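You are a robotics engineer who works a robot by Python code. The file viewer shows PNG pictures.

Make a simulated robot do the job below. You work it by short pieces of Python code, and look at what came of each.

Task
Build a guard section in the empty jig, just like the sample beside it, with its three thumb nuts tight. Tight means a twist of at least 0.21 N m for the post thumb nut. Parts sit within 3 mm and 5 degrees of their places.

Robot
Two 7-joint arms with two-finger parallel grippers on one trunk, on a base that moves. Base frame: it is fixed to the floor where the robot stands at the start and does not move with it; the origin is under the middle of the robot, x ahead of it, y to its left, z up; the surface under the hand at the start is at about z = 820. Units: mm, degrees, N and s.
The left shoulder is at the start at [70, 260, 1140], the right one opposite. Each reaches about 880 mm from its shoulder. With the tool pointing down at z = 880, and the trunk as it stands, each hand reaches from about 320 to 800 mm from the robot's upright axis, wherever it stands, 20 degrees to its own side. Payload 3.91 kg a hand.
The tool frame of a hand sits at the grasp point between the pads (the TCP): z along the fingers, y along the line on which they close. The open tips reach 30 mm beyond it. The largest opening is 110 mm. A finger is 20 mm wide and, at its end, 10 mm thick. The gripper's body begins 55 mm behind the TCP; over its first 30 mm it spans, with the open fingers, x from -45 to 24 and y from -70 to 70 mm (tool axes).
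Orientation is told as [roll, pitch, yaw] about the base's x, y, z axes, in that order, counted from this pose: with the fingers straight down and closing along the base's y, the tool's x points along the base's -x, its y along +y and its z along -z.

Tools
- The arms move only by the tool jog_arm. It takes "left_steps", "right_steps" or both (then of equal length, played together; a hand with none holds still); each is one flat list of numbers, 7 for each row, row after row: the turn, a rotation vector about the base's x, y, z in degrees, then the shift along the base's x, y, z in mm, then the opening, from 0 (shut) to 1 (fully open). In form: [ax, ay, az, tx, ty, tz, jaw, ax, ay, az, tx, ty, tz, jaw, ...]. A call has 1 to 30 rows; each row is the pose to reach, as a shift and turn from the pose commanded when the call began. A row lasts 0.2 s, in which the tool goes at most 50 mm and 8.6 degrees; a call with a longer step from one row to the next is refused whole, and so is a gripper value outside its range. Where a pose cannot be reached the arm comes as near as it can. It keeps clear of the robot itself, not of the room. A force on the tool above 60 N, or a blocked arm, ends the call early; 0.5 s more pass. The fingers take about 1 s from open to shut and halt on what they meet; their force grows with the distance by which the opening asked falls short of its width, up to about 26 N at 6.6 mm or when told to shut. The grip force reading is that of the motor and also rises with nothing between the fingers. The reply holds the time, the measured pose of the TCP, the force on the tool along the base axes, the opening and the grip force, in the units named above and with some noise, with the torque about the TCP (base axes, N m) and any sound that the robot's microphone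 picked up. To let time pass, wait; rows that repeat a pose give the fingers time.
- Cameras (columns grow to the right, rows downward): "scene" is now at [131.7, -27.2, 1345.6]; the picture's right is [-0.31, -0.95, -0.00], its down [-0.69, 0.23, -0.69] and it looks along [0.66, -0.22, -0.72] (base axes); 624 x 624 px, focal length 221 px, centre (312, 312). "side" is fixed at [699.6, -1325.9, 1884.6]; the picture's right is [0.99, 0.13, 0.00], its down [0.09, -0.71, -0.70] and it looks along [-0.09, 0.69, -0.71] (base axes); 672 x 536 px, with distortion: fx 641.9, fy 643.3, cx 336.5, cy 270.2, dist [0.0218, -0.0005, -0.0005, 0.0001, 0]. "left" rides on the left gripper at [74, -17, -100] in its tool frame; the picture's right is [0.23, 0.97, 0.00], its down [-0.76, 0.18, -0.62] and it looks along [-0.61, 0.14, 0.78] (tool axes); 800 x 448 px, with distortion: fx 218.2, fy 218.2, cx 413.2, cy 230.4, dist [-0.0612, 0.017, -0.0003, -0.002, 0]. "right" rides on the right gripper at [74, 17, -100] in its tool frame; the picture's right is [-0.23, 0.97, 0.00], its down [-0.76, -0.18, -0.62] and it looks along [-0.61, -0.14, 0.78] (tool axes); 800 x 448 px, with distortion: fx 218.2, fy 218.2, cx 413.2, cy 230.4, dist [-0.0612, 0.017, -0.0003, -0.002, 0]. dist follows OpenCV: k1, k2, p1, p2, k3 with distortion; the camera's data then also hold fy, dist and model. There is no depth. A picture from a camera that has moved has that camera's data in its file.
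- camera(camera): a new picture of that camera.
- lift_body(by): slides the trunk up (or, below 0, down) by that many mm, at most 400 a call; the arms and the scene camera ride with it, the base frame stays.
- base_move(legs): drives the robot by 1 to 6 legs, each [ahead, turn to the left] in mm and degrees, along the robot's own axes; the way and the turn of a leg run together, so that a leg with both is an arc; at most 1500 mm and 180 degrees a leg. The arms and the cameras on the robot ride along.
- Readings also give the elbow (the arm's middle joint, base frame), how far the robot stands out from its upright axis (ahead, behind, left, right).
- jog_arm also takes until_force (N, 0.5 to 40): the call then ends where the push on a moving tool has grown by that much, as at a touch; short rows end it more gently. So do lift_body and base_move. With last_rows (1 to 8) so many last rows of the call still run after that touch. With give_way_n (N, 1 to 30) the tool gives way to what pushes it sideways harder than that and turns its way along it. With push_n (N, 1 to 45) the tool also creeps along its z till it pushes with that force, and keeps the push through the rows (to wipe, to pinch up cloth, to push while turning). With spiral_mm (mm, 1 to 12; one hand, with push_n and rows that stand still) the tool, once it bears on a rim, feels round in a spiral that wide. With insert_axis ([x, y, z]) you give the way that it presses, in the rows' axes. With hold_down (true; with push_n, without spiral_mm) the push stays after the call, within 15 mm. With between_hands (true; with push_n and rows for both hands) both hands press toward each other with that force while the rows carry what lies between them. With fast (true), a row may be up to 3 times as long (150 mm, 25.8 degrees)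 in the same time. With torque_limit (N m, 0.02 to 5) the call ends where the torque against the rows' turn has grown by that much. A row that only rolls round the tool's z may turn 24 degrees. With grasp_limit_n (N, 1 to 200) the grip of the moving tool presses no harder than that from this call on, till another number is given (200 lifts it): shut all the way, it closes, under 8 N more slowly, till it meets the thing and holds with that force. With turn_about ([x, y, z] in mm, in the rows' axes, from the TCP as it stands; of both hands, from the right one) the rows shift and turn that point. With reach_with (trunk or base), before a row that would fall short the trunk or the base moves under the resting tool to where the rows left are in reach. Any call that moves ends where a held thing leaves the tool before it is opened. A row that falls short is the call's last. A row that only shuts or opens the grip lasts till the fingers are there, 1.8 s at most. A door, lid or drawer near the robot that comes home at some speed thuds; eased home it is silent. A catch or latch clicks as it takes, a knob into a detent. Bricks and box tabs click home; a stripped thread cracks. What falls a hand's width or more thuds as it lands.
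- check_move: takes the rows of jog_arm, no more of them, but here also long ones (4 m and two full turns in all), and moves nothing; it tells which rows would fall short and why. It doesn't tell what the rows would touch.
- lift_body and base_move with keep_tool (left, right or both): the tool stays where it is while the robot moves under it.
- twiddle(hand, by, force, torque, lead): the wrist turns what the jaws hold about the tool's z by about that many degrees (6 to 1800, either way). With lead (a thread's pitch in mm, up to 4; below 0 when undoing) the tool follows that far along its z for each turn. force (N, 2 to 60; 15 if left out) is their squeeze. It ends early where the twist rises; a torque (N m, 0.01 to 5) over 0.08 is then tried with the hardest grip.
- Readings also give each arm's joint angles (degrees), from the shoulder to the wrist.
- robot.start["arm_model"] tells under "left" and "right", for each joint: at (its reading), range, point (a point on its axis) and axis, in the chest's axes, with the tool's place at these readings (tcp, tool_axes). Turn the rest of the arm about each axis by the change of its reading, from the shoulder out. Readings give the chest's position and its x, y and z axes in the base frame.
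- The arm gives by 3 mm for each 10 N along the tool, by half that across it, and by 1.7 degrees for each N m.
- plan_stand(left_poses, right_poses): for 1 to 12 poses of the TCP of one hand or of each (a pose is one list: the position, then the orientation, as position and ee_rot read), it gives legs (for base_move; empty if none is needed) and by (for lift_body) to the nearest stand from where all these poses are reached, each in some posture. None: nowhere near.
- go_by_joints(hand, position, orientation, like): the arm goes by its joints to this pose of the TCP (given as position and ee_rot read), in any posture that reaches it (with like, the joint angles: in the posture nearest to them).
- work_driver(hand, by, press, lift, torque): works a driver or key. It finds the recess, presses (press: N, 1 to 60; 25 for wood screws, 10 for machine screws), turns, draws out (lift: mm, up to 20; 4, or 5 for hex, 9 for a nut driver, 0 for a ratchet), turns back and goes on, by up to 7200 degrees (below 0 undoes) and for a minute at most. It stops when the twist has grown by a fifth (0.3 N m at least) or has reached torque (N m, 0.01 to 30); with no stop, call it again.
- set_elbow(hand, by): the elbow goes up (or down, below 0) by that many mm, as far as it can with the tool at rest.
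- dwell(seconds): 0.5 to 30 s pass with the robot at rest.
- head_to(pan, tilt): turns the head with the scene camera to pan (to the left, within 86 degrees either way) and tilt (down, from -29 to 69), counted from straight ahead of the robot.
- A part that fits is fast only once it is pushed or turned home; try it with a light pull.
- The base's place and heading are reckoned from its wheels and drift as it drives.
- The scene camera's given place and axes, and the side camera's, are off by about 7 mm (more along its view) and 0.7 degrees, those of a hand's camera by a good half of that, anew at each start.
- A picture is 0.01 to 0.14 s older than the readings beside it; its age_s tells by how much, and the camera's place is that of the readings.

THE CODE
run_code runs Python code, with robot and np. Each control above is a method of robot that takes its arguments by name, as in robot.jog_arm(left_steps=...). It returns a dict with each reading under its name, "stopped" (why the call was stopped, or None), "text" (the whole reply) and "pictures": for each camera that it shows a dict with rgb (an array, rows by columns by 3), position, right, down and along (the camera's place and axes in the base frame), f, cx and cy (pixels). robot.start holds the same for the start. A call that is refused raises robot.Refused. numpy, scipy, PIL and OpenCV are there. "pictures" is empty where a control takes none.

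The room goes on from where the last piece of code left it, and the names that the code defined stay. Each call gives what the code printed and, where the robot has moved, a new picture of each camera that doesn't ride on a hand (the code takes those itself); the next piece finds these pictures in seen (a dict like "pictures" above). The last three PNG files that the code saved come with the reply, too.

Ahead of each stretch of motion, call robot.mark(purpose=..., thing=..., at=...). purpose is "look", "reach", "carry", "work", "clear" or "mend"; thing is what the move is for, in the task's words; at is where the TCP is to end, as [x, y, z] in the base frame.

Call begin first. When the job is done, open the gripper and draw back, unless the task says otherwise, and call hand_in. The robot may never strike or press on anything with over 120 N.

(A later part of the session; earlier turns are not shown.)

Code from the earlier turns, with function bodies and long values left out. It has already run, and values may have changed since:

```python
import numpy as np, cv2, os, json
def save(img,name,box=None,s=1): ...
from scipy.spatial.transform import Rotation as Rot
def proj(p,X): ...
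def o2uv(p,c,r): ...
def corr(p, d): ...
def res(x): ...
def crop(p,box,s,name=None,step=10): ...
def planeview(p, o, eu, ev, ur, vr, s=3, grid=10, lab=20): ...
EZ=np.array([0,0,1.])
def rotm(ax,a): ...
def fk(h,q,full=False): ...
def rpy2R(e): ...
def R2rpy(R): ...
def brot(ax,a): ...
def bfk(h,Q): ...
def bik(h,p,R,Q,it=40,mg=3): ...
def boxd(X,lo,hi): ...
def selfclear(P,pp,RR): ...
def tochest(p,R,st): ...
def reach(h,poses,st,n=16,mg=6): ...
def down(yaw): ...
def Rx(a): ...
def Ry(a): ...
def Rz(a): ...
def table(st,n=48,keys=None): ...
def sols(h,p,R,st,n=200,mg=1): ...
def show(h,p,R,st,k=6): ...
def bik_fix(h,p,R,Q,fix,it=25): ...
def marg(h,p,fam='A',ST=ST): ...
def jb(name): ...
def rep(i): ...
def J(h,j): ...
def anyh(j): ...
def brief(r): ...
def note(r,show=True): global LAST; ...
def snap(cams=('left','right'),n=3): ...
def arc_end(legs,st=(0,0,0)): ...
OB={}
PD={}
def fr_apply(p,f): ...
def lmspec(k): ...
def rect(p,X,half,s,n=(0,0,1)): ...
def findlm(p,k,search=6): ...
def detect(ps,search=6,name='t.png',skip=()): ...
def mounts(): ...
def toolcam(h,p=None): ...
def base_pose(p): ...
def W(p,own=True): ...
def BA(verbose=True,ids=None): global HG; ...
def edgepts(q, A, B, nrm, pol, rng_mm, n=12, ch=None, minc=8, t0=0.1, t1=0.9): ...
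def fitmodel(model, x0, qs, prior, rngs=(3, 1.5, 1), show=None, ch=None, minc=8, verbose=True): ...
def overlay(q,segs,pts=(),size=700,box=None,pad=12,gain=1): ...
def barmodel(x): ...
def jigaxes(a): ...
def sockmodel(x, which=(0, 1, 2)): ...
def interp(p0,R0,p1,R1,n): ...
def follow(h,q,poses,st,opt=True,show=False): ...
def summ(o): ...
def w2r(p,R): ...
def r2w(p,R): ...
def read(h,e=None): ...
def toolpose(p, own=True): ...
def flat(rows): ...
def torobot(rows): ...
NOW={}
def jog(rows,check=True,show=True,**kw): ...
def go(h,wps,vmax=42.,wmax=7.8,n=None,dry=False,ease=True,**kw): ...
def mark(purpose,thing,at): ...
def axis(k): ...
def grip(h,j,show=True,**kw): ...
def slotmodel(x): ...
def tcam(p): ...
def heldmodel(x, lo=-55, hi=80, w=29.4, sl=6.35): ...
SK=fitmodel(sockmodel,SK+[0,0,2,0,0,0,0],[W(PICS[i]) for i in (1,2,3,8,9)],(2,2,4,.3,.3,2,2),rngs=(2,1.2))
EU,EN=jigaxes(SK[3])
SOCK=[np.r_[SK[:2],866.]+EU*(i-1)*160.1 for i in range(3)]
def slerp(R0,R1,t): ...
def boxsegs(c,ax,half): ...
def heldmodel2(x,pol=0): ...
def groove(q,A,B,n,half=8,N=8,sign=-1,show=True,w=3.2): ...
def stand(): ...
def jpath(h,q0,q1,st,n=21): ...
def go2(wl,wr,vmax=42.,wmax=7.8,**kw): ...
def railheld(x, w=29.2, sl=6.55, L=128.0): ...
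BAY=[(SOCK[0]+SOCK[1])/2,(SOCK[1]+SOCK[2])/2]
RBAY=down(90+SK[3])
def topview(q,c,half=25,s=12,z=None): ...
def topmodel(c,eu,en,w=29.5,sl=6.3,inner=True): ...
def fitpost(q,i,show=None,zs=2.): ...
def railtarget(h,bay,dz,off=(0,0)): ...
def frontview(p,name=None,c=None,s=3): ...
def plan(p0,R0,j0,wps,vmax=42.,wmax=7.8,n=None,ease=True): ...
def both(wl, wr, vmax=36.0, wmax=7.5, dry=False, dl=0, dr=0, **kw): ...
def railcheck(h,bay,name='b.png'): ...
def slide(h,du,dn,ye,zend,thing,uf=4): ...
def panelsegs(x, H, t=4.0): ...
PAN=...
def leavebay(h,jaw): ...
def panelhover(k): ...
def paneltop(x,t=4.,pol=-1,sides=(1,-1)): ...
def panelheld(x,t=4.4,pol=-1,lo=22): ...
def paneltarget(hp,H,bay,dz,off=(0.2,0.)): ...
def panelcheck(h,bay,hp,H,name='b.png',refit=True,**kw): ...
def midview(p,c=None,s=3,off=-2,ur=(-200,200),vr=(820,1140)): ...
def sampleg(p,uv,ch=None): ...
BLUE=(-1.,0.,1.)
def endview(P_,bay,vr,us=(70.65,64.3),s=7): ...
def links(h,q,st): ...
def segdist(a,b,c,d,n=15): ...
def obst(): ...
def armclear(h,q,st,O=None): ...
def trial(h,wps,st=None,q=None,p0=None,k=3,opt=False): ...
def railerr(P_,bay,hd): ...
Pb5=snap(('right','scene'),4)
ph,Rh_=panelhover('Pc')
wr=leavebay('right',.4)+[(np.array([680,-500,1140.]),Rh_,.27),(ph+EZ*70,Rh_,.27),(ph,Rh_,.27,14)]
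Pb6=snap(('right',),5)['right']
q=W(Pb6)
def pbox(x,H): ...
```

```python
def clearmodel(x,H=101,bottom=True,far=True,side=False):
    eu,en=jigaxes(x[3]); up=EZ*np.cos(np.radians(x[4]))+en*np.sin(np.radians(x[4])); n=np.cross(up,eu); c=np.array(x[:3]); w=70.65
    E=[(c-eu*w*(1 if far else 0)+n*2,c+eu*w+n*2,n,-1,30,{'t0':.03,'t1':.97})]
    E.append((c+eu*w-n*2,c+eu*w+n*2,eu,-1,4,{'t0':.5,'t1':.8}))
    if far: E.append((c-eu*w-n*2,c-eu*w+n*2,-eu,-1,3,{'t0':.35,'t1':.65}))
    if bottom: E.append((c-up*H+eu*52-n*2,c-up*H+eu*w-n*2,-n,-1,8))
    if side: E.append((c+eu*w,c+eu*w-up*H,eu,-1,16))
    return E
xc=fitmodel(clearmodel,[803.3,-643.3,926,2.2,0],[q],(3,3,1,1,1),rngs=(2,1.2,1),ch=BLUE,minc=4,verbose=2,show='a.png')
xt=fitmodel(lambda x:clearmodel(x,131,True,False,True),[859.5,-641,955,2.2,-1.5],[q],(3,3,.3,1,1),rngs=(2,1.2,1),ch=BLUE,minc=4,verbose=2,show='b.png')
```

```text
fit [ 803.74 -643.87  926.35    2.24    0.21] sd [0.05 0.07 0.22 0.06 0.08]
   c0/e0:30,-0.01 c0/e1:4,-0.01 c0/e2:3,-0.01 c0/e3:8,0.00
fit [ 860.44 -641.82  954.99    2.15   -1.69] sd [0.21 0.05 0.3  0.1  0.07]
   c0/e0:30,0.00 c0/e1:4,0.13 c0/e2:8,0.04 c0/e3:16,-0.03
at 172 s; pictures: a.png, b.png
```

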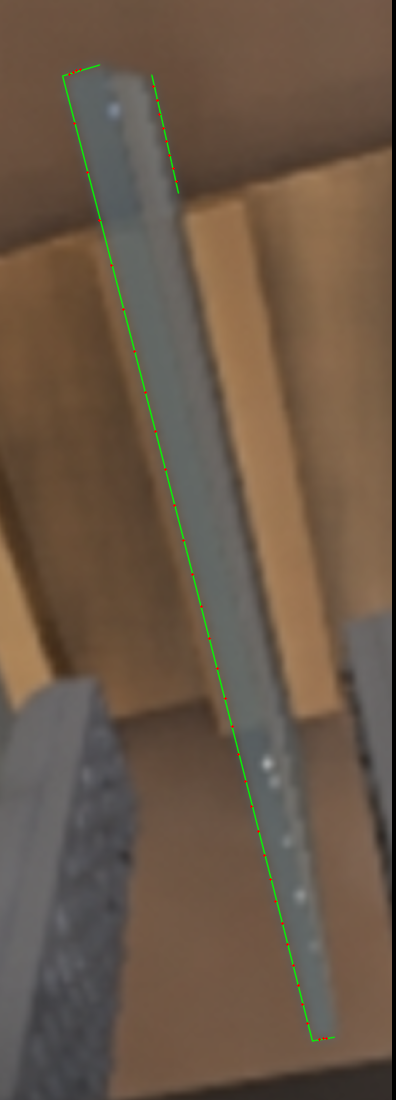

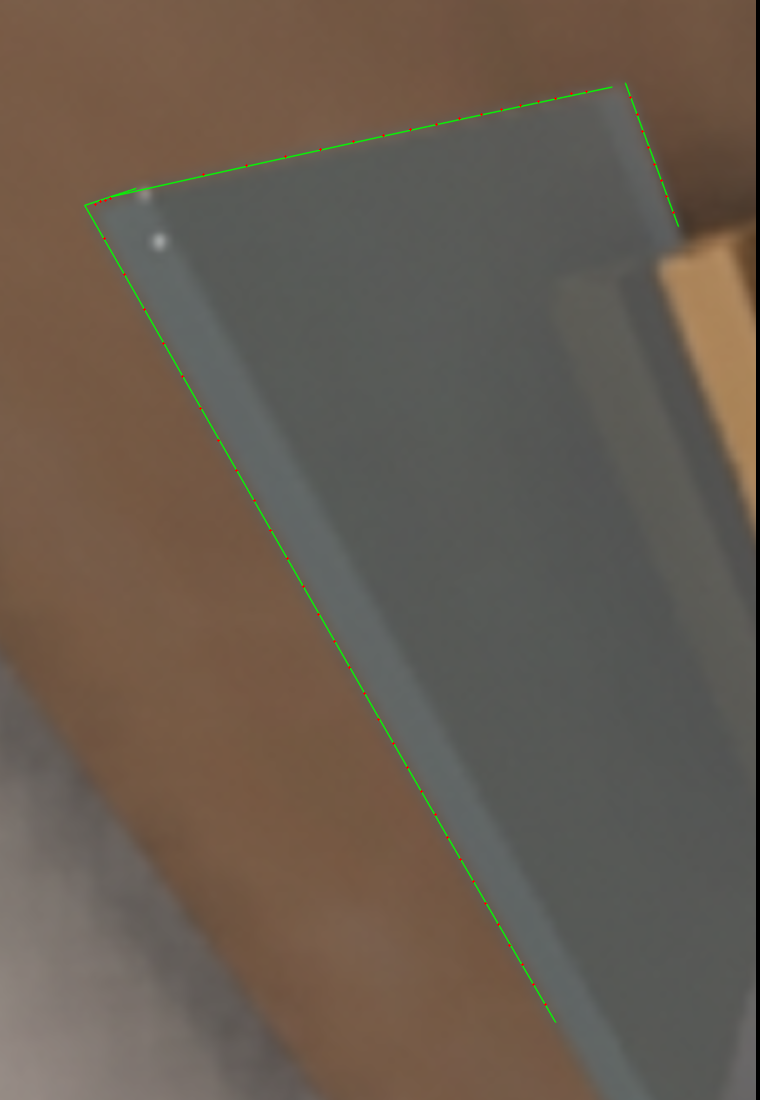

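```python
PAN['Pt']=[863.3,-641.7,955,2.2,0,142]
NOW['right']=toolpose(Pb6)
pg=np.r_[xc[0]-.2,xc[1],xc[2]+4]; Rg=down(90+2.24)
mark('reach','short clear panel',pg)
r=go('right',[(pg,Rg,.27)],vmax=10,until_force=5)
if not r['stopped']:
    r=grip('right',0)
    Pb7=snap(('right',),5)['right']
    save(crop(Pb7,(300,0,500,270),4,step=0),'a.png')
```

```text
t=174.4 stop=None
 L p=[530.9, 23.8, 1190.4] e=[0.1, 0.0, 92.7] F=[0.0, -0.2, 0.0] T=[0.0, -0.02, 0.01] w=50.4 g=0.0 q=[131, 43, -119, 123, -74, 24, -110]
 R p=[806.1, -636.8, 931.0] e=[0.1, -0.2, 92.1] F=[-0.6, -1.1, -0.3] T=[0.02, -0.01, 0.0] w=29.2 g=0.0 q=[90, 33, -122, 64, -60, 14, 41]
 base [144.6, -343.8, 9.0] chest [143.8, -343.9, 1315.1]
 right joints allow a turn about the tool's z of: [140.0, -220.0]
 stops so far: 1, the hardest at 64 N
  right aim [ 803.54 -643.87  930.35] read [ 803.06 -643.15  931.  ] rot err [ 0.2   0.11 -0.35]
t=175.1 stop=None
 L p=[530.8, 23.7, 1190.5] e=[0.1, 0.0, 92.7] F=[-0.5, -0.1, -0.7] T=[0.02, -0.03, -0.01] w=50.4 g=0.1 q=[131, 43, -119, 123, -74, 24, -110]
 R p=[805.9, -636.6, 930.7] e=[0.1, -0.2, 92.1] F=[-0.5, -0.2, -1.0] T=[0.02, 0.03, -0.01] w=4.3 g=26.4 q=[90, 33, -122, 64, -60, 14, 41]
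 base [144.6, -343.8, 9.0] chest [143.7, -343.9, 1315.1]
 left_mean force: [0.08, 0.14, 0.15]
 right_mean force: [-0.24, -0.07, -0.33]
 right joints allow a turn about the tool's z of: [140.0, -220.0]
 stops so far: 1, the hardest at 64 N
  right aim [ 803.54 -643.87  930.35] read [ 802.86 -642.95  930.7 ] rot err [ 0.2   0.11 -0.35]
at 175 s; pictures: scene, side, a.png
```

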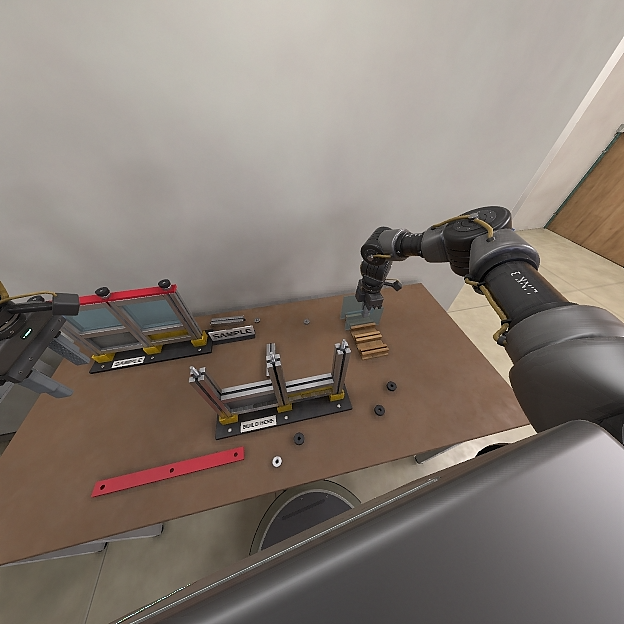

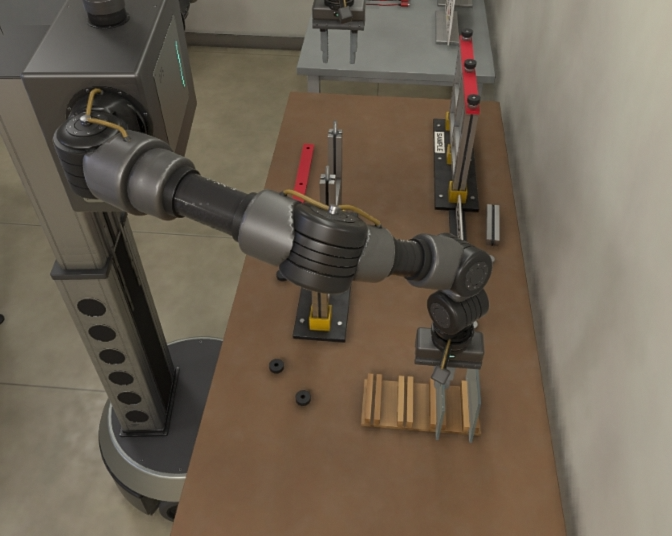

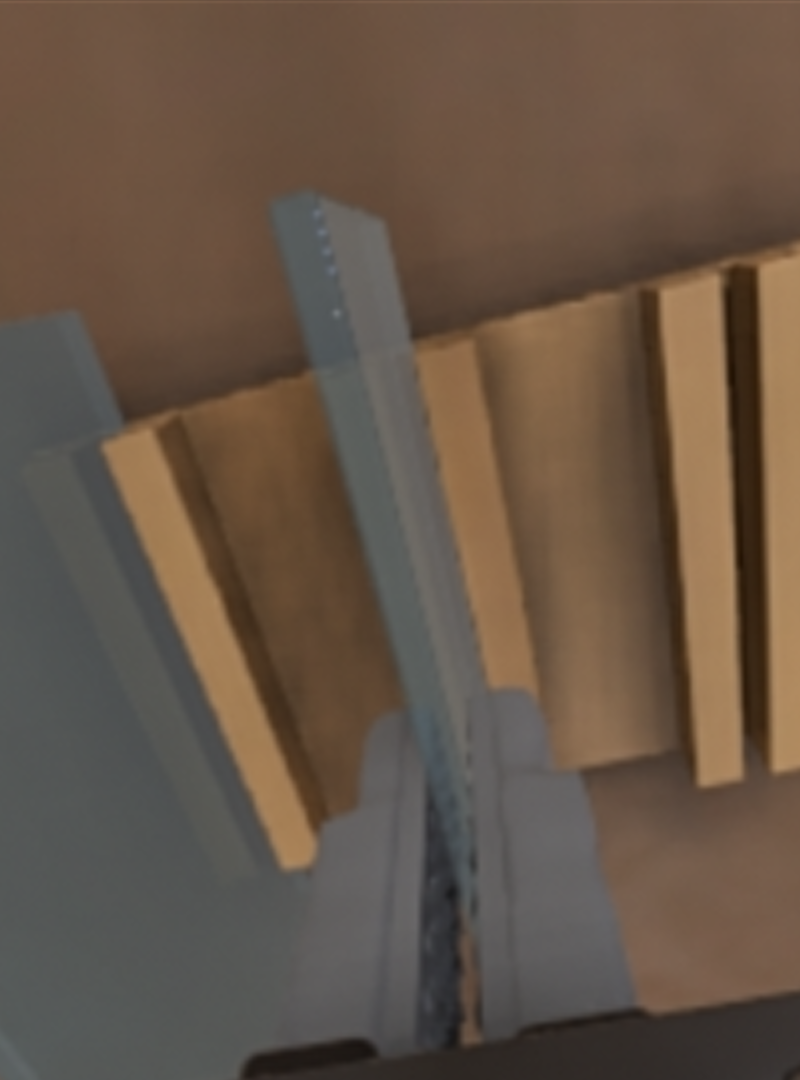

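```python
def Rheld(x): return Rot.from_euler('zyx',x[3:6],degrees=True).as_matrix()
def clearheld(x,H=101,bot=(52,70)):
    R=Rheld(x); d,n,z=R.T; c=np.array([0,x[1],x[2]]); e=x[0]; T=c+d*e
    E=[(c+d*20-n*2,T-n*2,-n,-1,30,{'t0':.03,'t1':.97})]
    E.append((T-n*2,T+n*2,d,-1,4,{'t0':.25,'t1':.75}))
    E.append((T+n*2+z*5,T+n*2+z*H,d,-1,14))
    E.append((T+n*2+z*H-d*(70.65-bot[0]),T+n*2+z*H,n,-1,12))
    return E
hp=fitmodel(clearheld,[71.3,0,4.3,0,0,0],[tcam(Pb7)],(3,1,.3,.5,.5,.5),rngs=(2,1.2,1),ch=BLUE,minc=4,verbose=2,show='a.png')
def cleartarget(hp,H,bay,dz,off=(0.,0.)):
    Rh=Rheld(hp); R=RBAY@Rh.T; m=np.array([0,hp[1],hp[2]])+Rh[:,0]*(hp[0]-70.65)+Rh[:,2]*H
    return BAY[bay]+EU*off[0]+EN*off[1]+EZ*dz-R@m,R
a,Ra=cleartarget(hp,101,0,45); b,_=cleartarget(hp,101,0,5); print(a,b,Ra)
pr,Rr=NOW['right']
wr=[(pr+EZ*35,Rr,0,14),(np.array([795,-635,1080.]),Rr,0),(np.array([720,-480,1215.]),Ra,0),(np.array([600,-270,1243.]),Ra,0),(a,Ra,0,22),(b,Ra,0,10)]
trial('right',wr,k=4); go('right',wr,dry=True);
```

```text
fit [72.08 -0.65  4.27  0.18  0.04 -0.43] sd [0.06 0.1  0.3  0.1  0.08 0.05]
   c0/e0:30,0.00 c0/e1:4,0.02 c0/e2:14,-0.01 c0/e3:12,0.00
[ 545.89 -232.28 1235.87] [ 545.89 -232.28 1195.87] [[ 0.04 -1.    0.01]
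 [-1.   -0.04  0.  ]
 [-0.   -0.01 -1.  ]]
   [ 804 -644  941] [  92   34 -122   66  -61   14   41] m 23 j5 err 0.0 self 265 (220, 'wr/post2')
   [ 801 -641 1026] [ 101   36 -121   72  -69   16   43] m 15 j5 err 0.0 self 267 (228, 'fl/post2')
   [ 765 -574 1164] [ 115   33 -114   84  -82   22   55] m 2 j5 err 0.0 self 251 (212, 'fl/post2')
   [ 699 -437 1224] [ 120   21 -105   94  -84   27   77] m 0 j5 err 0.0 self 218 (195, 'fl/post2')
   [ 623 -297 1242] [121   3 -97  93 -83  30  95] m 1 j5 err 0.0 self 176 (179, 'fl/post1')
   [ 552 -236 1239] [121  -5 -91  95 -83  30 109] m 1 j5 err 0.0 self 156 (177, 'fl/post1')
   [ 546 -232 1202] [117  -6 -92  98 -81  25 112] m 3 j5 err 0.0 self 160 (142, 'fl/post0')
   [ 546 -232 1196] [116  -6 -93  98 -80  25 112] m 4 j5 err 0.0 self 161 (137, 'fl/post0')
26 rows every row is in reach
at 175 s; pictures: scene, side, a.png
```

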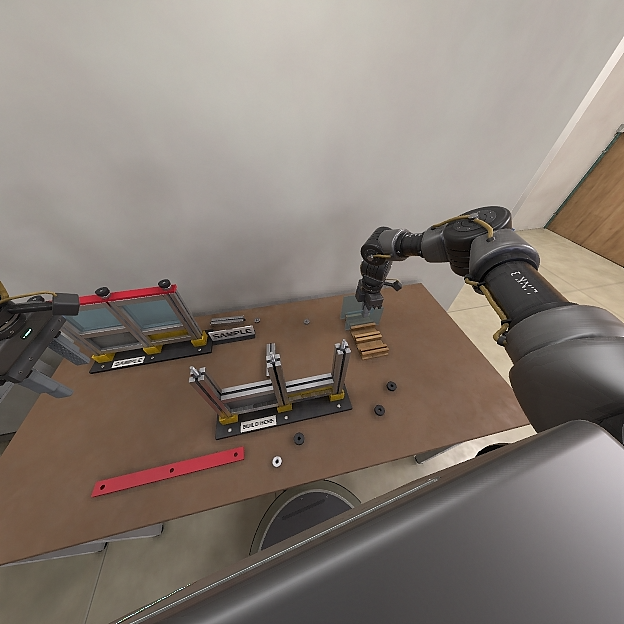

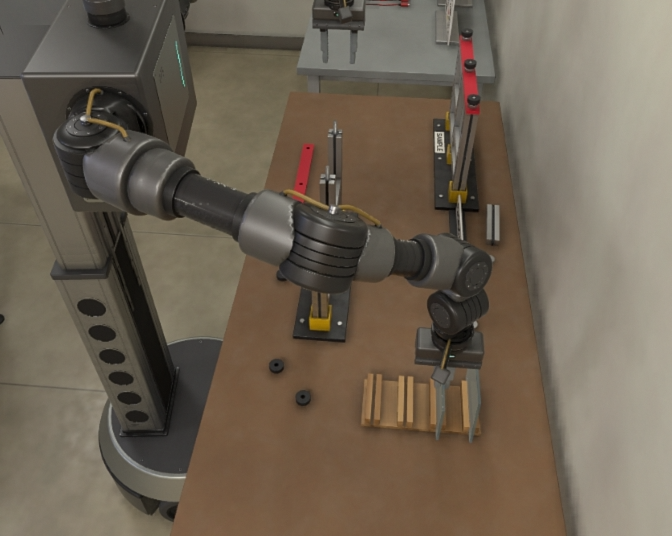

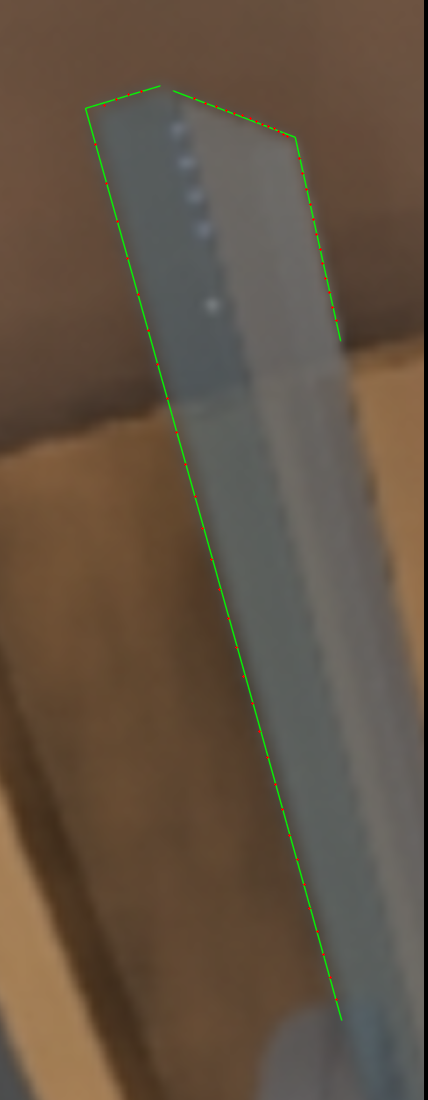

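```python
hp=np.array([72.,-0.2,4.3,0.1,0,0])
a,Ra=cleartarget(hp,101,0,44); b,_=cleartarget(hp,101,0,5)
wr=[(pr+EZ*35,Rr,0,14),(np.array([795,-635,1060.]),Rr,0),(np.array([715,-470,1190.]),Ra,0),(np.array([605,-265,1240.]),Ra,0),(a,Ra,0,22),(b,Ra,0,10)]
mark('carry','short clear panel (left bay)',b)
r=go('right',wr)
def clearcheck(h,bay,hp,H,name='b.png'):
    P_=snap((h,),6)[h]
    detect([P_],search=4,name=None); BA(0); print(list(OB[P_['id']]),PD.get(P_['id']))
    q=W(P_); p,R=toolpose(P_); i=bay+1
    xp=fitpost(q,i,None,zs=.6)
    Rh=R@Rheld(hp); top=p+R@np.array([0,hp[1],hp[2]])+Rh[:,0]*(hp[0]-70.65); ctr=top+Rh[:,2]*H
    e=ctr+Rh[:,0]*70; yawerr=np.degrees(np.arctan2(Rh[:,0]@EN,Rh[:,0]@EU)); pitch=np.degrees(np.arcsin(Rh[2,0]))
    du=(ctr-BAY[bay])@EU-xp[0]; dn=(e-BAY[bay])@EN-xp[1]
    print('panel foot against the near post: EU %.2f EN %.2f, yaw %.2f pitch %.2f lean %.2f, clear above %.1f'%(du,dn,yawerr,pitch,np.degrees(-Rh[:,2]@EN),e[2]-xp[2]))
    eu,en=jigaxes(SK[3]+xp[3]); pc=SOCK[i]*[1,1,0]+EU*xp[0]+EN*xp[1]+EZ*xp[2]
    segs=[(e_[0],e_[1]) for e_ in topmodel(pc,eu,en)]; u=proj(q,pc-EU*8); box=(int(u[0]-35),max(0,int(u[1]-30)),int(u[0]+30),max(0,int(u[1]-30))+70)
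    save(np.hstack([overlay(q,segs+boxsegs((top+ctr)/2,Rh.T,(70.65,2,H/2)),size=750,box=box),overlay(q,[],size=750,box=box)]),name)
    NOW[h]=(p,R); return P_,du,dn,yawerr
Pb8=snap(('right',),6)['right']
save(crop(Pb8,(300,0,500,270),4,step=0),'a.png')
```

```text
t=180.6 stop=None
 L p=[530.8, 24.0, 1190.6] e=[0.0, 0.1, 92.7] F=[-0.9, -0.4, 0.0] T=[-0.03, 0.01, 0.01] w=50.4 g=0.1 q=[131, 43, -119, 123, -74, 24, -110]
 R p=[545.1, -226.6, 1194.6] e=[0.1, -0.2, 92.1] F=[-0.2, -0.4, -0.6] T=[-0.01, -0.01, 0.01] w=4.3 g=26.1 q=[123, -6, -102, 100, -68, 30, 116]
 base [144.6, -343.8, 9.0] chest [142.6, -343.5, 1313.2]
 right joints allow a turn about the tool's z of: [60.0, -250.0]
 stops so far: 1, the hardest at 64 N
  right aim [ 546.38 -232.34 1195.9 ] read [ 543.57 -232.   1194.6 ] rot err [ 0.2   0.11 -0.46]
at 181 s; pictures: scene, side, a.png
```

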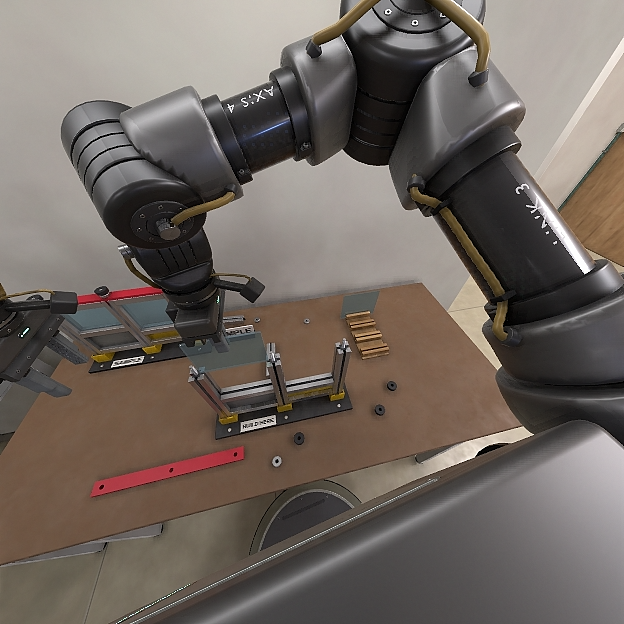

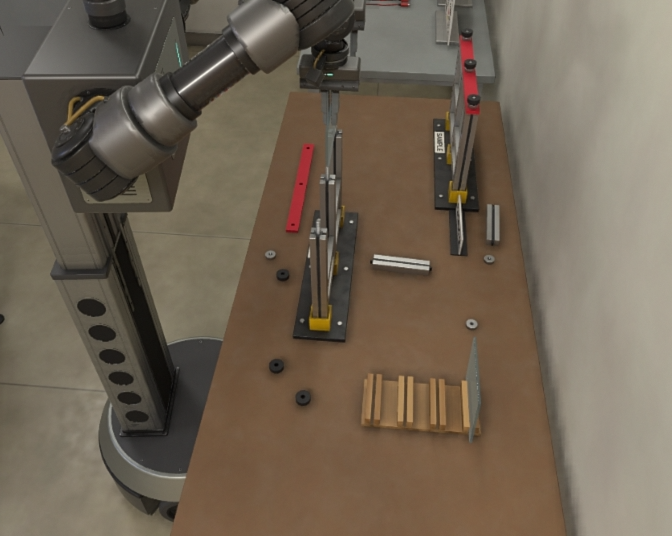

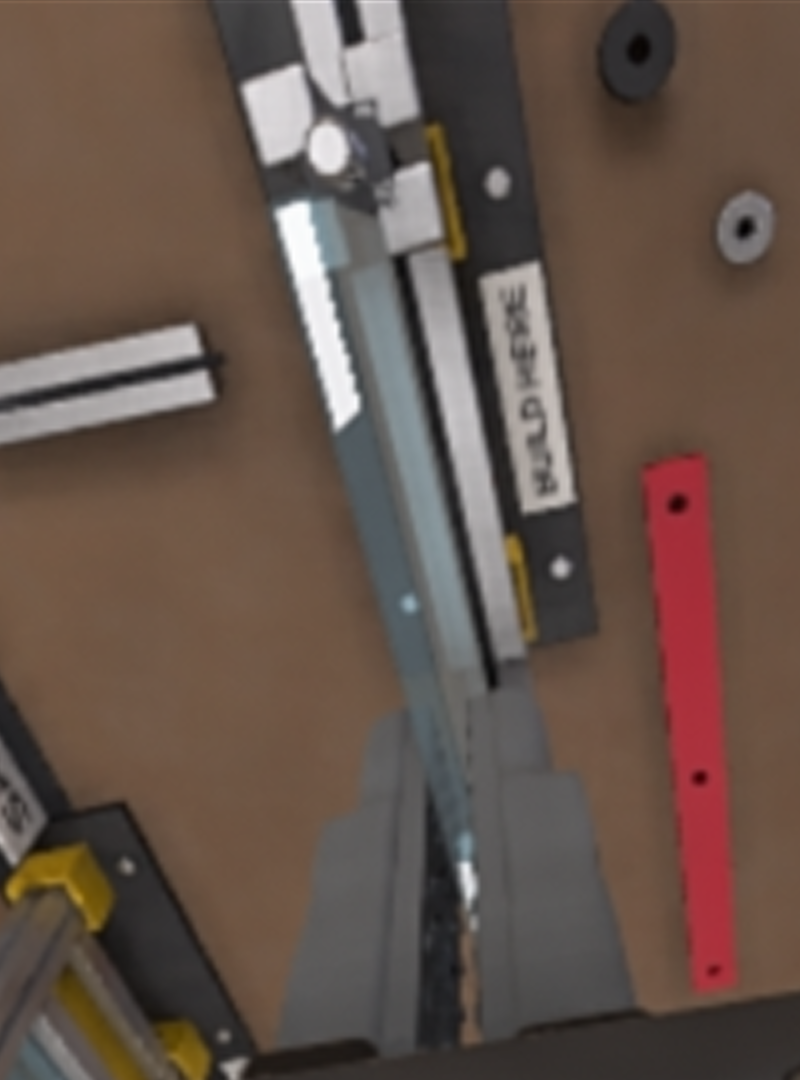

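```python
def hl(x):
    R=Rheld(x); d,n,z=R.T; c=np.array([0,x[1],x[2]]); T=c+d*x[0]
    return [(T-d*22-n*2,T-n*2,-n,-1,10),(T-d*22+n*2,T+n*2,n,-1,10),(T-n*2,T+n*2,d,-1,4,{'t0':.3,'t1':.7})]
h2=fitmodel(hl,hp,[tcam(Pb8)],(3,1,.05,.1,.05,.05),rngs=(1.5,1),verbose=2,show='a.png')
Pb9,du,dn,ye=clearcheck('right',0,hp,101)
```

```text
fit [71.37  0.06  4.3   0.1  -0.   -0.  ] sd [0.05 0.11 0.05 0.1  0.05 0.05]
   c0/e0:9,0.01 c0/e1:5,0.90 c0/e2:4,-0.00
['h1', 'h2', 'h3', 'j1f', 'j1n', 'j2n', 'n1', 's2', 's3', 'w1', 'w2', 'w3'] [ 0.08 -0.03 -0.08 -0.04 -0.05 -0.73]
fit [  -0.02   -0.3  1085.38   -0.05] sd [0.07 0.07 0.5  0.2 ]
panel foot against the near post: EU -0.22 EN -2.31, yaw -0.34 pitch -0.10 lean 0.01, clear above 4.2
at 181 s; pictures: a.png, b.png
```

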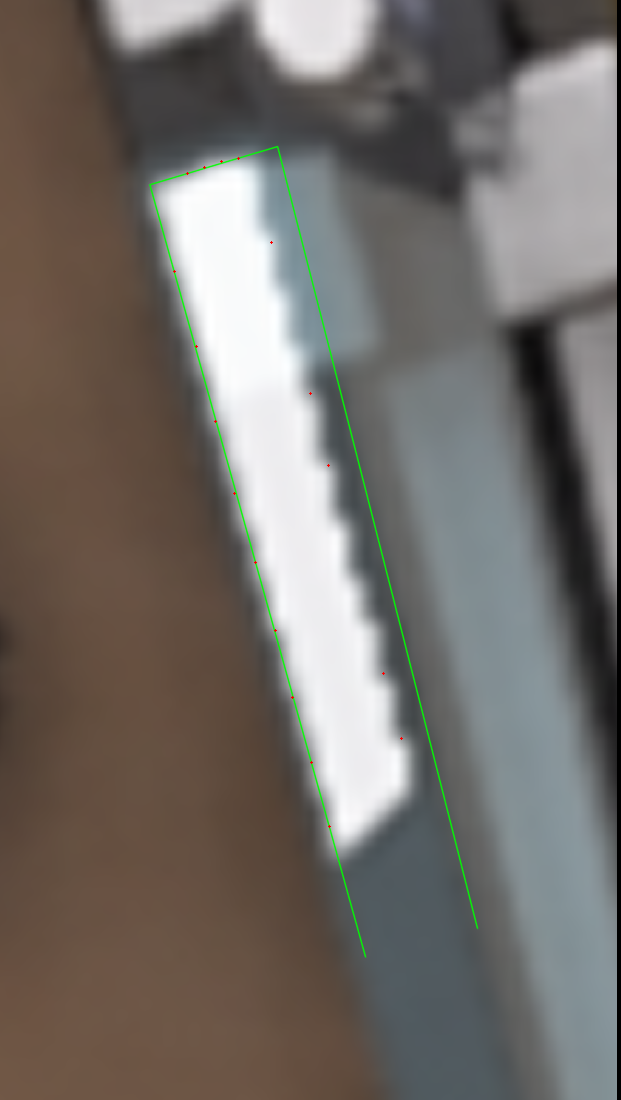

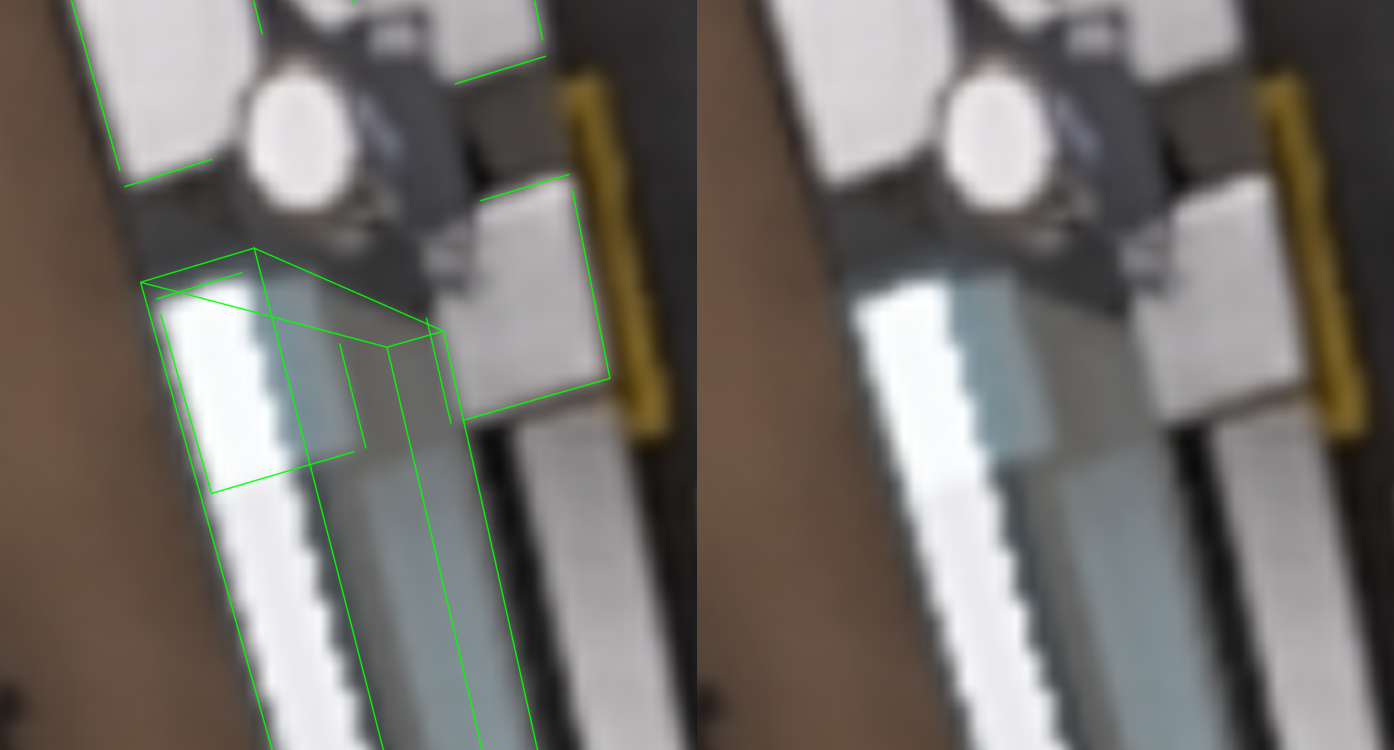

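```python
hp=np.array([71.8,-0.35,4.3,0.1,0,0])
p,R=NOW['right']; p1=p+EN*1.7+EU*.4-EZ*2; R1=Rz(.34)@R
r=go('right',[(p1,R1,0)],vmax=6,until_force=4)
Pb9,du,dn,ye=clearcheck('right',0,hp,101)
```

```text
t=181.2 stop=None
 L p=[530.9, 24.0, 1190.4] e=[0.1, 0.0, 92.7] F=[0.9, -0.7, -0.4] T=[0.0, -0.02, 0.01] w=50.4 g=0.0 q=[131, 43, -119, 123, -74, 24, -110]
 R p=[548.1, -227.2, 1194.3] e=[0.2, -0.2, 92.7] F=[-0.3, 0.4, -0.6] T=[0.01, 0.0, 0.0] w=4.3 g=26.0 q=[123, -7, -102, 100, -68, 30, 115]
 base [144.6, -343.8, 9.0] chest [142.8, -343.4, 1313.2]
 right joints allow a turn about the tool's z of: [60.0, -250.0]
 stops so far: 1, the hardest at 64 N
  right aim [ 545.93 -232.71 1193.01] read [ 546.55 -232.61 1194.3 ] rot err [0.09 0.19 0.14]
['h1', 'h2', 'h3', 'j1f', 'j1n', 'j2n', 'n1', 's2', 's3', 'w1', 'w3'] [ 0.01  0.03 -0.02  0.22 -0.01 -0.53]
fit [  -0.03    0.5  1085.06    0.04] sd [0.07 0.1  0.59 0.21]
panel foot against the near post: EU -1.05 EN -0.44, yaw 0.24 pitch -0.17 lean 0.17, clear above 3.5
at 181 s; pictures: scene, side, b.png
```

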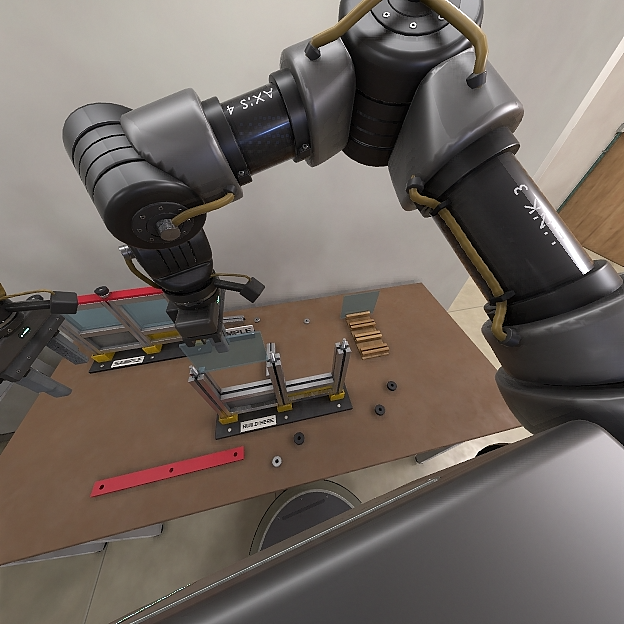

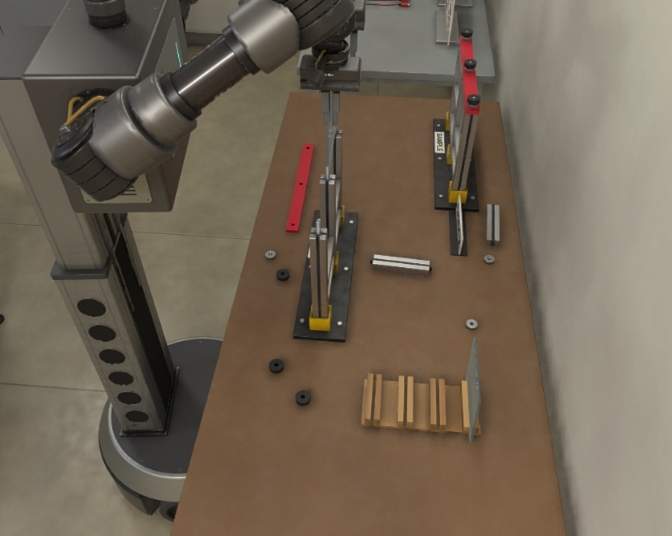

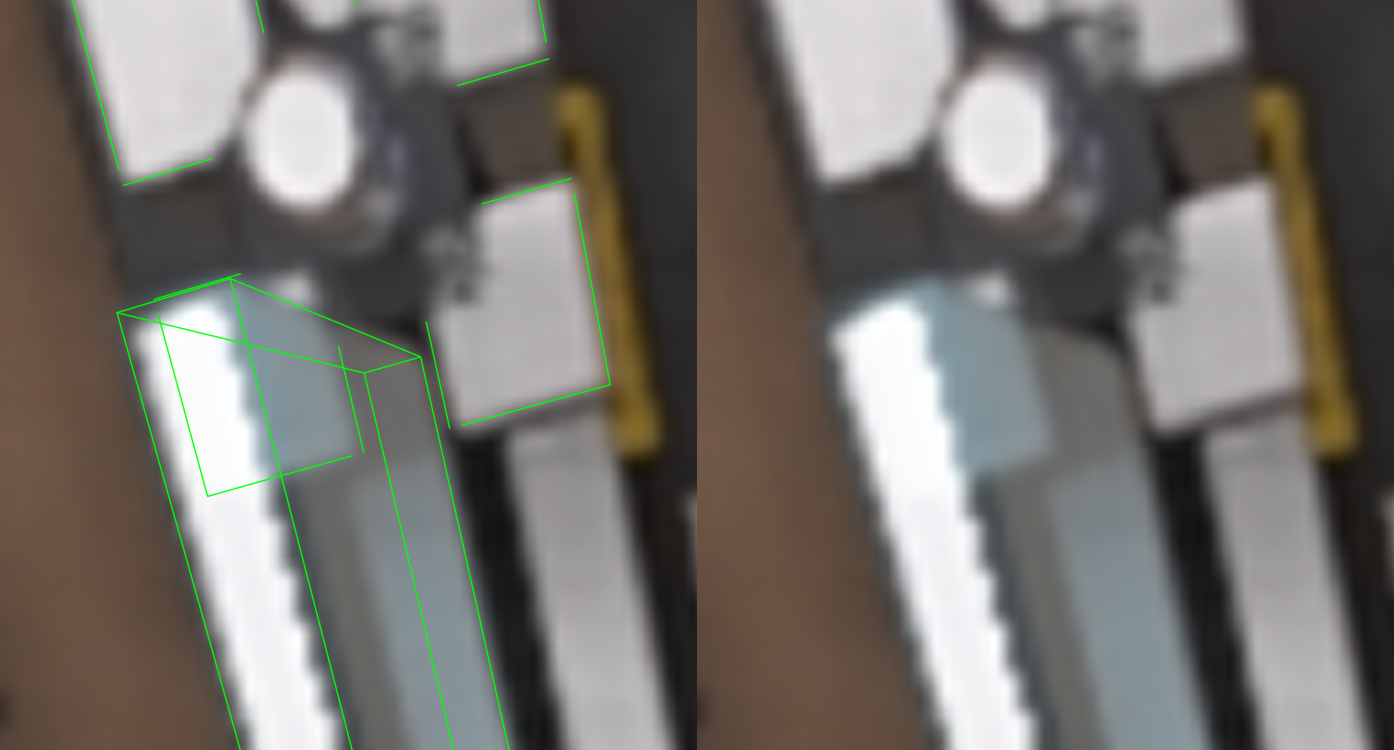

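```python
r=slide('right',-0.6,-0.55,0.,1072,'short clear panel (left bay)')
Pb10=snap(('right','scene'),4)
save(Pb10['right']['rgb'],'a.png')
```

```text
t=187.0 stop=stopped in row 21 (right hand): the force on the tool changed by as much as was asked; the commanded pose now lies on the row's line, as far along as the tool got
 L p=[530.8, 24.1, 1190.3] e=[0.1, 0.1, 92.7] F=[0.5, -0.2, 0.0] T=[-0.01, 0.01, 0.01] w=50.4 g=0.1 q=[131, 43, -119, 123, -74, 25, -110]
 R p=[548.4, -227.9, 1073.7] e=[0.2, -0.2, 92.7] F=[0.6, 0.0, 0.1] T=[-0.04, -0.01, 0.0] w=4.3 g=26.0 q=[110, -9, -110, 101, -63, 15, 117]
 base [144.6, -343.8, 9.0] chest [142.7, -343.3, 1312.8]
 right joints allow a turn about the tool's z of: [60.0, -210.0]
 stops so far: 1, the hardest at 64 N
 stopped in row 21 (right hand): the force on the tool changed by as much as was asked; the commanded pose now lies on the row's line, as far along as the tool got
  right aim [ 546.84 -232.37 1072.  ] read [ 546.81 -233.32 1073.7 ] rot err [ 0.03  0.04 -0.09]
at 187 s; pictures: scene, side, a.png
```

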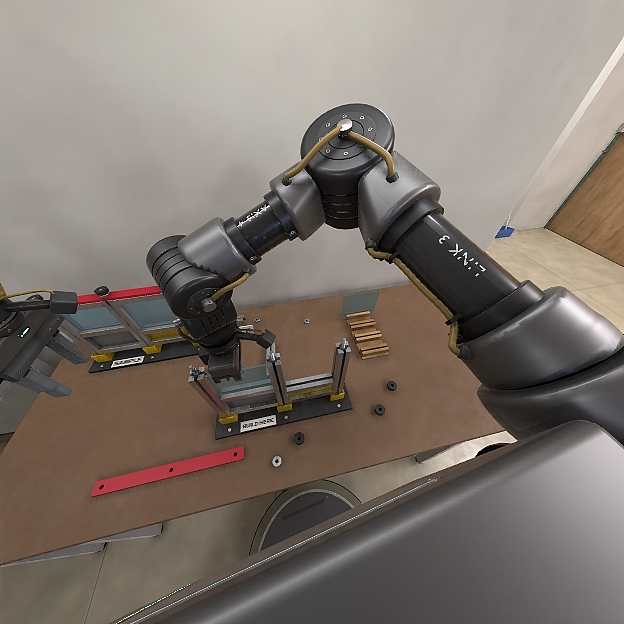

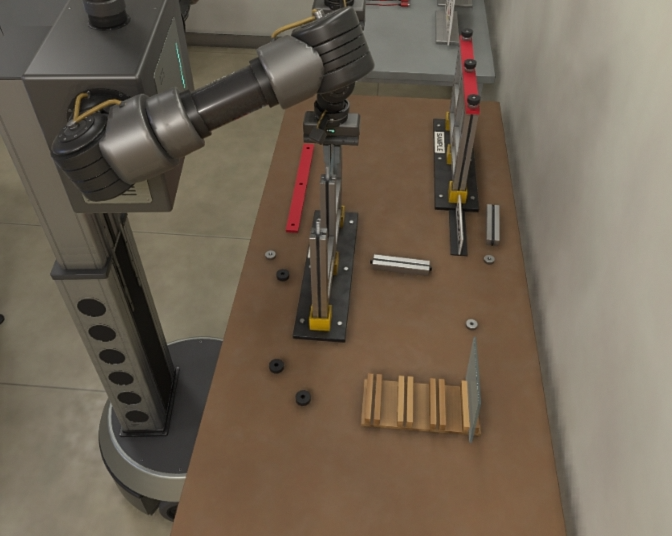

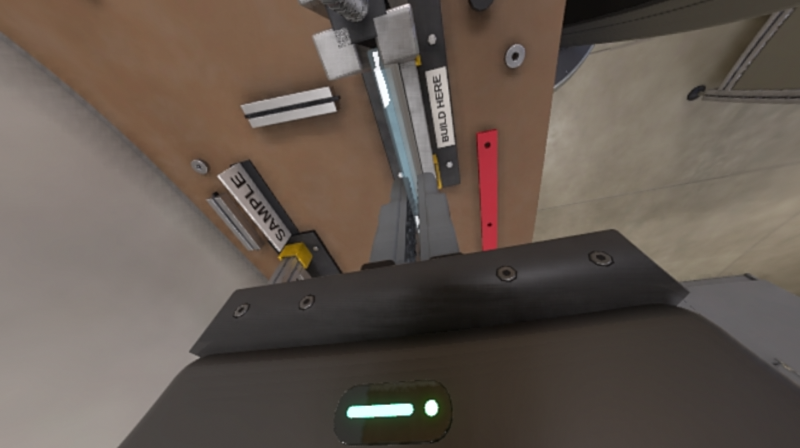

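```python
mark('clear','short clear panel (left bay)',NOW['right'][0])
r=grip('right',.27,show=False)
Pb11=snap(('right',),4)['right']
detect([Pb11],search=5,name=None); BA(0)
save(endview(Pb11,0,(1050,1095),us=(70.65,64.3),s=10),'b.png')
NOW['right']=toolpose(Pb11); pr,Rr=NOW['right']; print(pr)
ph,Rh_=panelhover('Pt')
wr=[(np.r_[pr[:2],1112],Rr,.27,20),(np.r_[pr[:2],1155]+EN*25,Rr,.27),(np.array([740,-470,1150.]),Rh_,.27),(ph+EZ*60,Rh_,.27),(ph,Rh_,.27,14)]
trial('right',wr,k=4)
mark('reach','tall clear panel',ph)
r=go('right',wr)
Pb12=snap(('right',),5)['right']
detect([Pb12],search=5,name=None); BA(0); print(list(OB[Pb12['id']]),PD.get(Pb12['id']),toolpose(Pb12)[0])
xt=fitmodel(lambda x:clearmodel(x,131),[860.4,-641.8,955,2.2,-1.7],[W(Pb12)],(3,3,1,1,1),rngs=(2,1.2,1),ch=BLUE,minc=4,verbose=2,show='a.png')
```

```text
[ 547.31 -232.67 1073.64]
   [ 547 -233 1083] [ 111   -9 -109  101  -64   16  117] m 14 j2 err 0.0 self 165 (42, 'fl/post0')
   [ 599 -244 1155] [ 119   -5 -109   94  -66   27  106] m 18 j2 err 0.0 self 162 (103, 'fl/post1')
   [ 687 -381 1153] [ 119   12 -118   96  -66   26   89] m 18 j5 err 0.0 self 200 (143, 'fl/post1')
   [ 774 -518 1142] [ 119   23 -130   84  -65   30   65] m 17 j3 err 0.0 self 226 (193, 'fl/post2')
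   [ 857 -633 1082] [ 109   22 -144   55  -59   40   43] m 3 j3 err 0.0 self 238 (251, 'upper/post2')
   [ 863 -642 1021] [ 101   22 -144   50  -54   38   43] m 3 j3 err 0.0 self 243 (224, 'upper/post2')
   [ 863 -642  999] [  99   22 -144   49  -53   37   43] m 3 j3 err 0.0 self 243 (215, 'upper/post2')
t=192.5 stop=None
 L p=[530.9, 23.7, 1190.3] e=[0.1, 0.0, 92.6] F=[0.3, 0.0, 0.7] T=[0.02, 0.01, 0.01] w=50.4 g=0.0 q=[131, 43, -119, 123, -74, 24, -110]
 R p=[867.2, -635.4, 999.2] e=[-0.1, 0.2, 92.3] F=[0.3, -0.4, -0.8] T=[-0.01, -0.02, 0.02] w=29.2 g=0.1 q=[94, 23, -129, 41, -67, 30, 30]
 base [144.6, -343.8, 9.0] chest [142.9, -343.8, 1313.3]
 right joints allow a turn about the tool's z of: [170.0, -210.0]
 stops so far: 1, the hardest at 64 N
  right aim [ 863.3 -641.7  999. ] read [ 864.11 -641.99  999.2 ] rot err [-0.2  -0.11 -0.11]
['j3f', 'n2', 'n3'] [ 0.02 -0.03  0.02  0.13 -0.07 -0.28] [ 863.89 -642.39  999.07]
fit [ 859.43 -641.21  955.37    2.26   -1.74] sd [0.04 0.07 0.22 0.06 0.06]
   c0/e0:30,0.00 c0/e1:4,-0.02 c0/e2:3,-0.02 c0/e3:8,-0.02
at 192 s; pictures: scene, side, b.png, a.png
```

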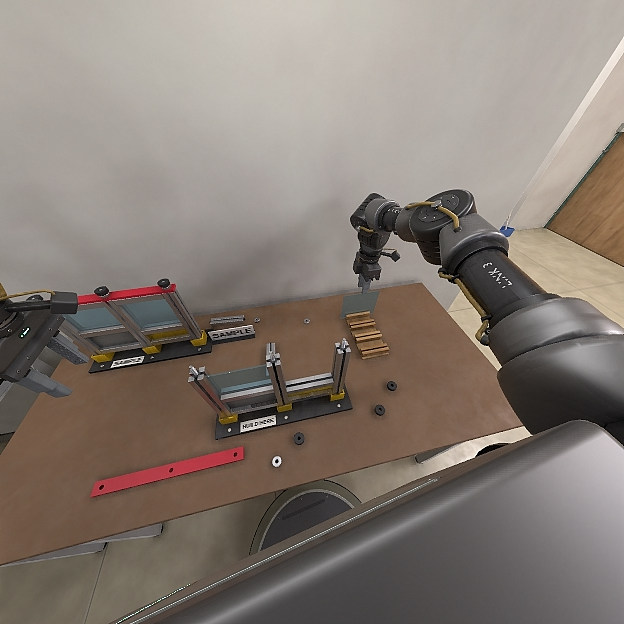

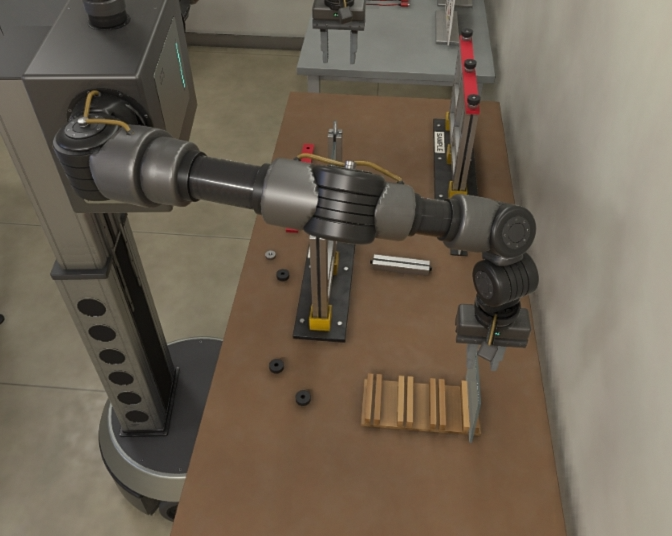

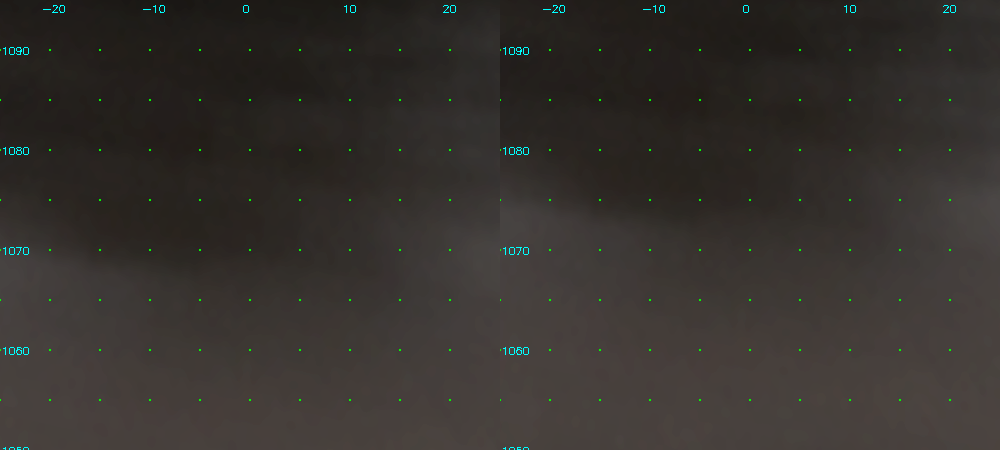

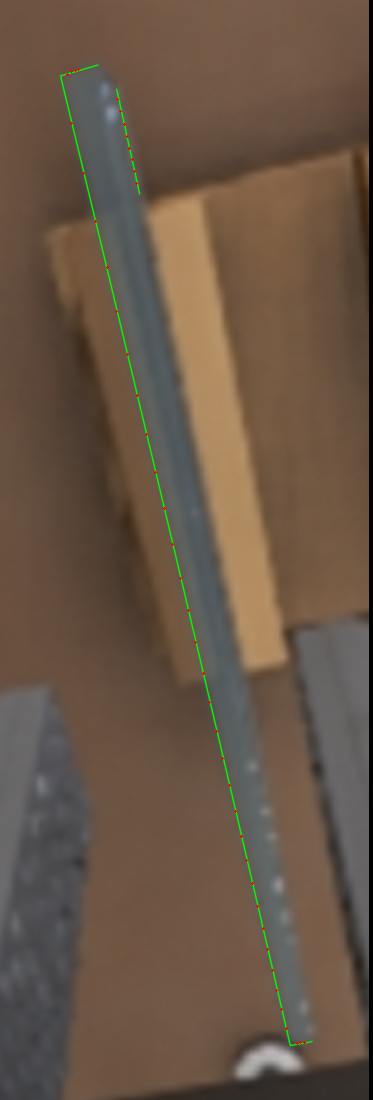

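```python
NOW['right']=toolpose(Pb12)
pg=np.array([862.9,-641.4,955.3+4]); Rg=down(90+2.26)
mark('reach','tall clear panel',pg)
r=go('right',[(pg,Rg,.27)],vmax=10,until_force=5)
if not r['stopped']:
    r=grip('right',0)
    Pb13=snap(('right',),5)['right']
    hpf=fitmodel(lambda x:clearheld(x,131),[71.,0,4.3,0,0,0],[tcam(Pb13)],(3,1,.3,.5,.5,.5),rngs=(2,1.2,1),ch=BLUE,minc=4,verbose=2,show='a.png')
```

```text
t=194.7 stop=None
 L p=[530.9, 23.7, 1190.5] e=[0.1, 0.0, 92.7] F=[0.5, 0.5, -0.1] T=[-0.01, 0.0, 0.02] w=50.4 g=0.1 q=[131, 43, -119, 123, -74, 24, -110]
 R p=[867.0, -634.2, 960.0] e=[0.0, 0.0, 92.5] F=[-0.3, 0.4, 0.6] T=[-0.01, 0.0, 0.0] w=29.2 g=0.0 q=[89, 21, -129, 37, -64, 30, 30]
 base [144.6, -343.8, 9.0] chest [142.7, -343.7, 1313.3]
 right joints allow a turn about the tool's z of: [160.0, -210.0]
 stops so far: 1, the hardest at 64 N
  right aim [ 862.9 -641.4  959.3] read [ 863.9  -640.79  960.  ] rot err [ 0.   -0.    0.03]
t=195.4 stop=None
 L p=[530.9, 23.7, 1190.5] e=[0.1, 0.0, 92.7] F=[0.0, 0.2, -1.1] T=[-0.01, 0.0, 0.01] w=50.4 g=0.0 q=[131, 43, -119, 123, -74, 24, -110]
 R p=[867.2, -634.3, 959.9] e=[0.0, 0.0, 92.5] F=[0.6, 0.4, 0.2] T=[0.05, -0.03, 0.01] w=4.4 g=26.0 q=[89, 21, -129, 37, -64, 30, 30]
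 base [144.6, -343.8, 9.0] chest [142.7, -343.7, 1313.3]
 left_mean force: [-0.01, 0.12, 0.06]
 right_mean force: [-0.23, 0.08, 0.36]
 right joints allow a turn about the tool's z of: [160.0, -210.0]
 stops so far: 1, the hardest at 64 N
  right aim [ 862.9 -641.4  959.3] read [ 864.1  -640.89  959.9 ] rot err [ 0.   -0.    0.03]
fit [70.93 -0.88  4.28  0.14 -0.14 -0.39] sd [0.05 0.1  0.3  0.1  0.06 0.04]
   c0/e0:30,0.00 c0/e1:4,0.00 c0/e2:14,-0.01 c0/e3:12,-0.02
at 195 s; pictures: scene, side, a.png
```

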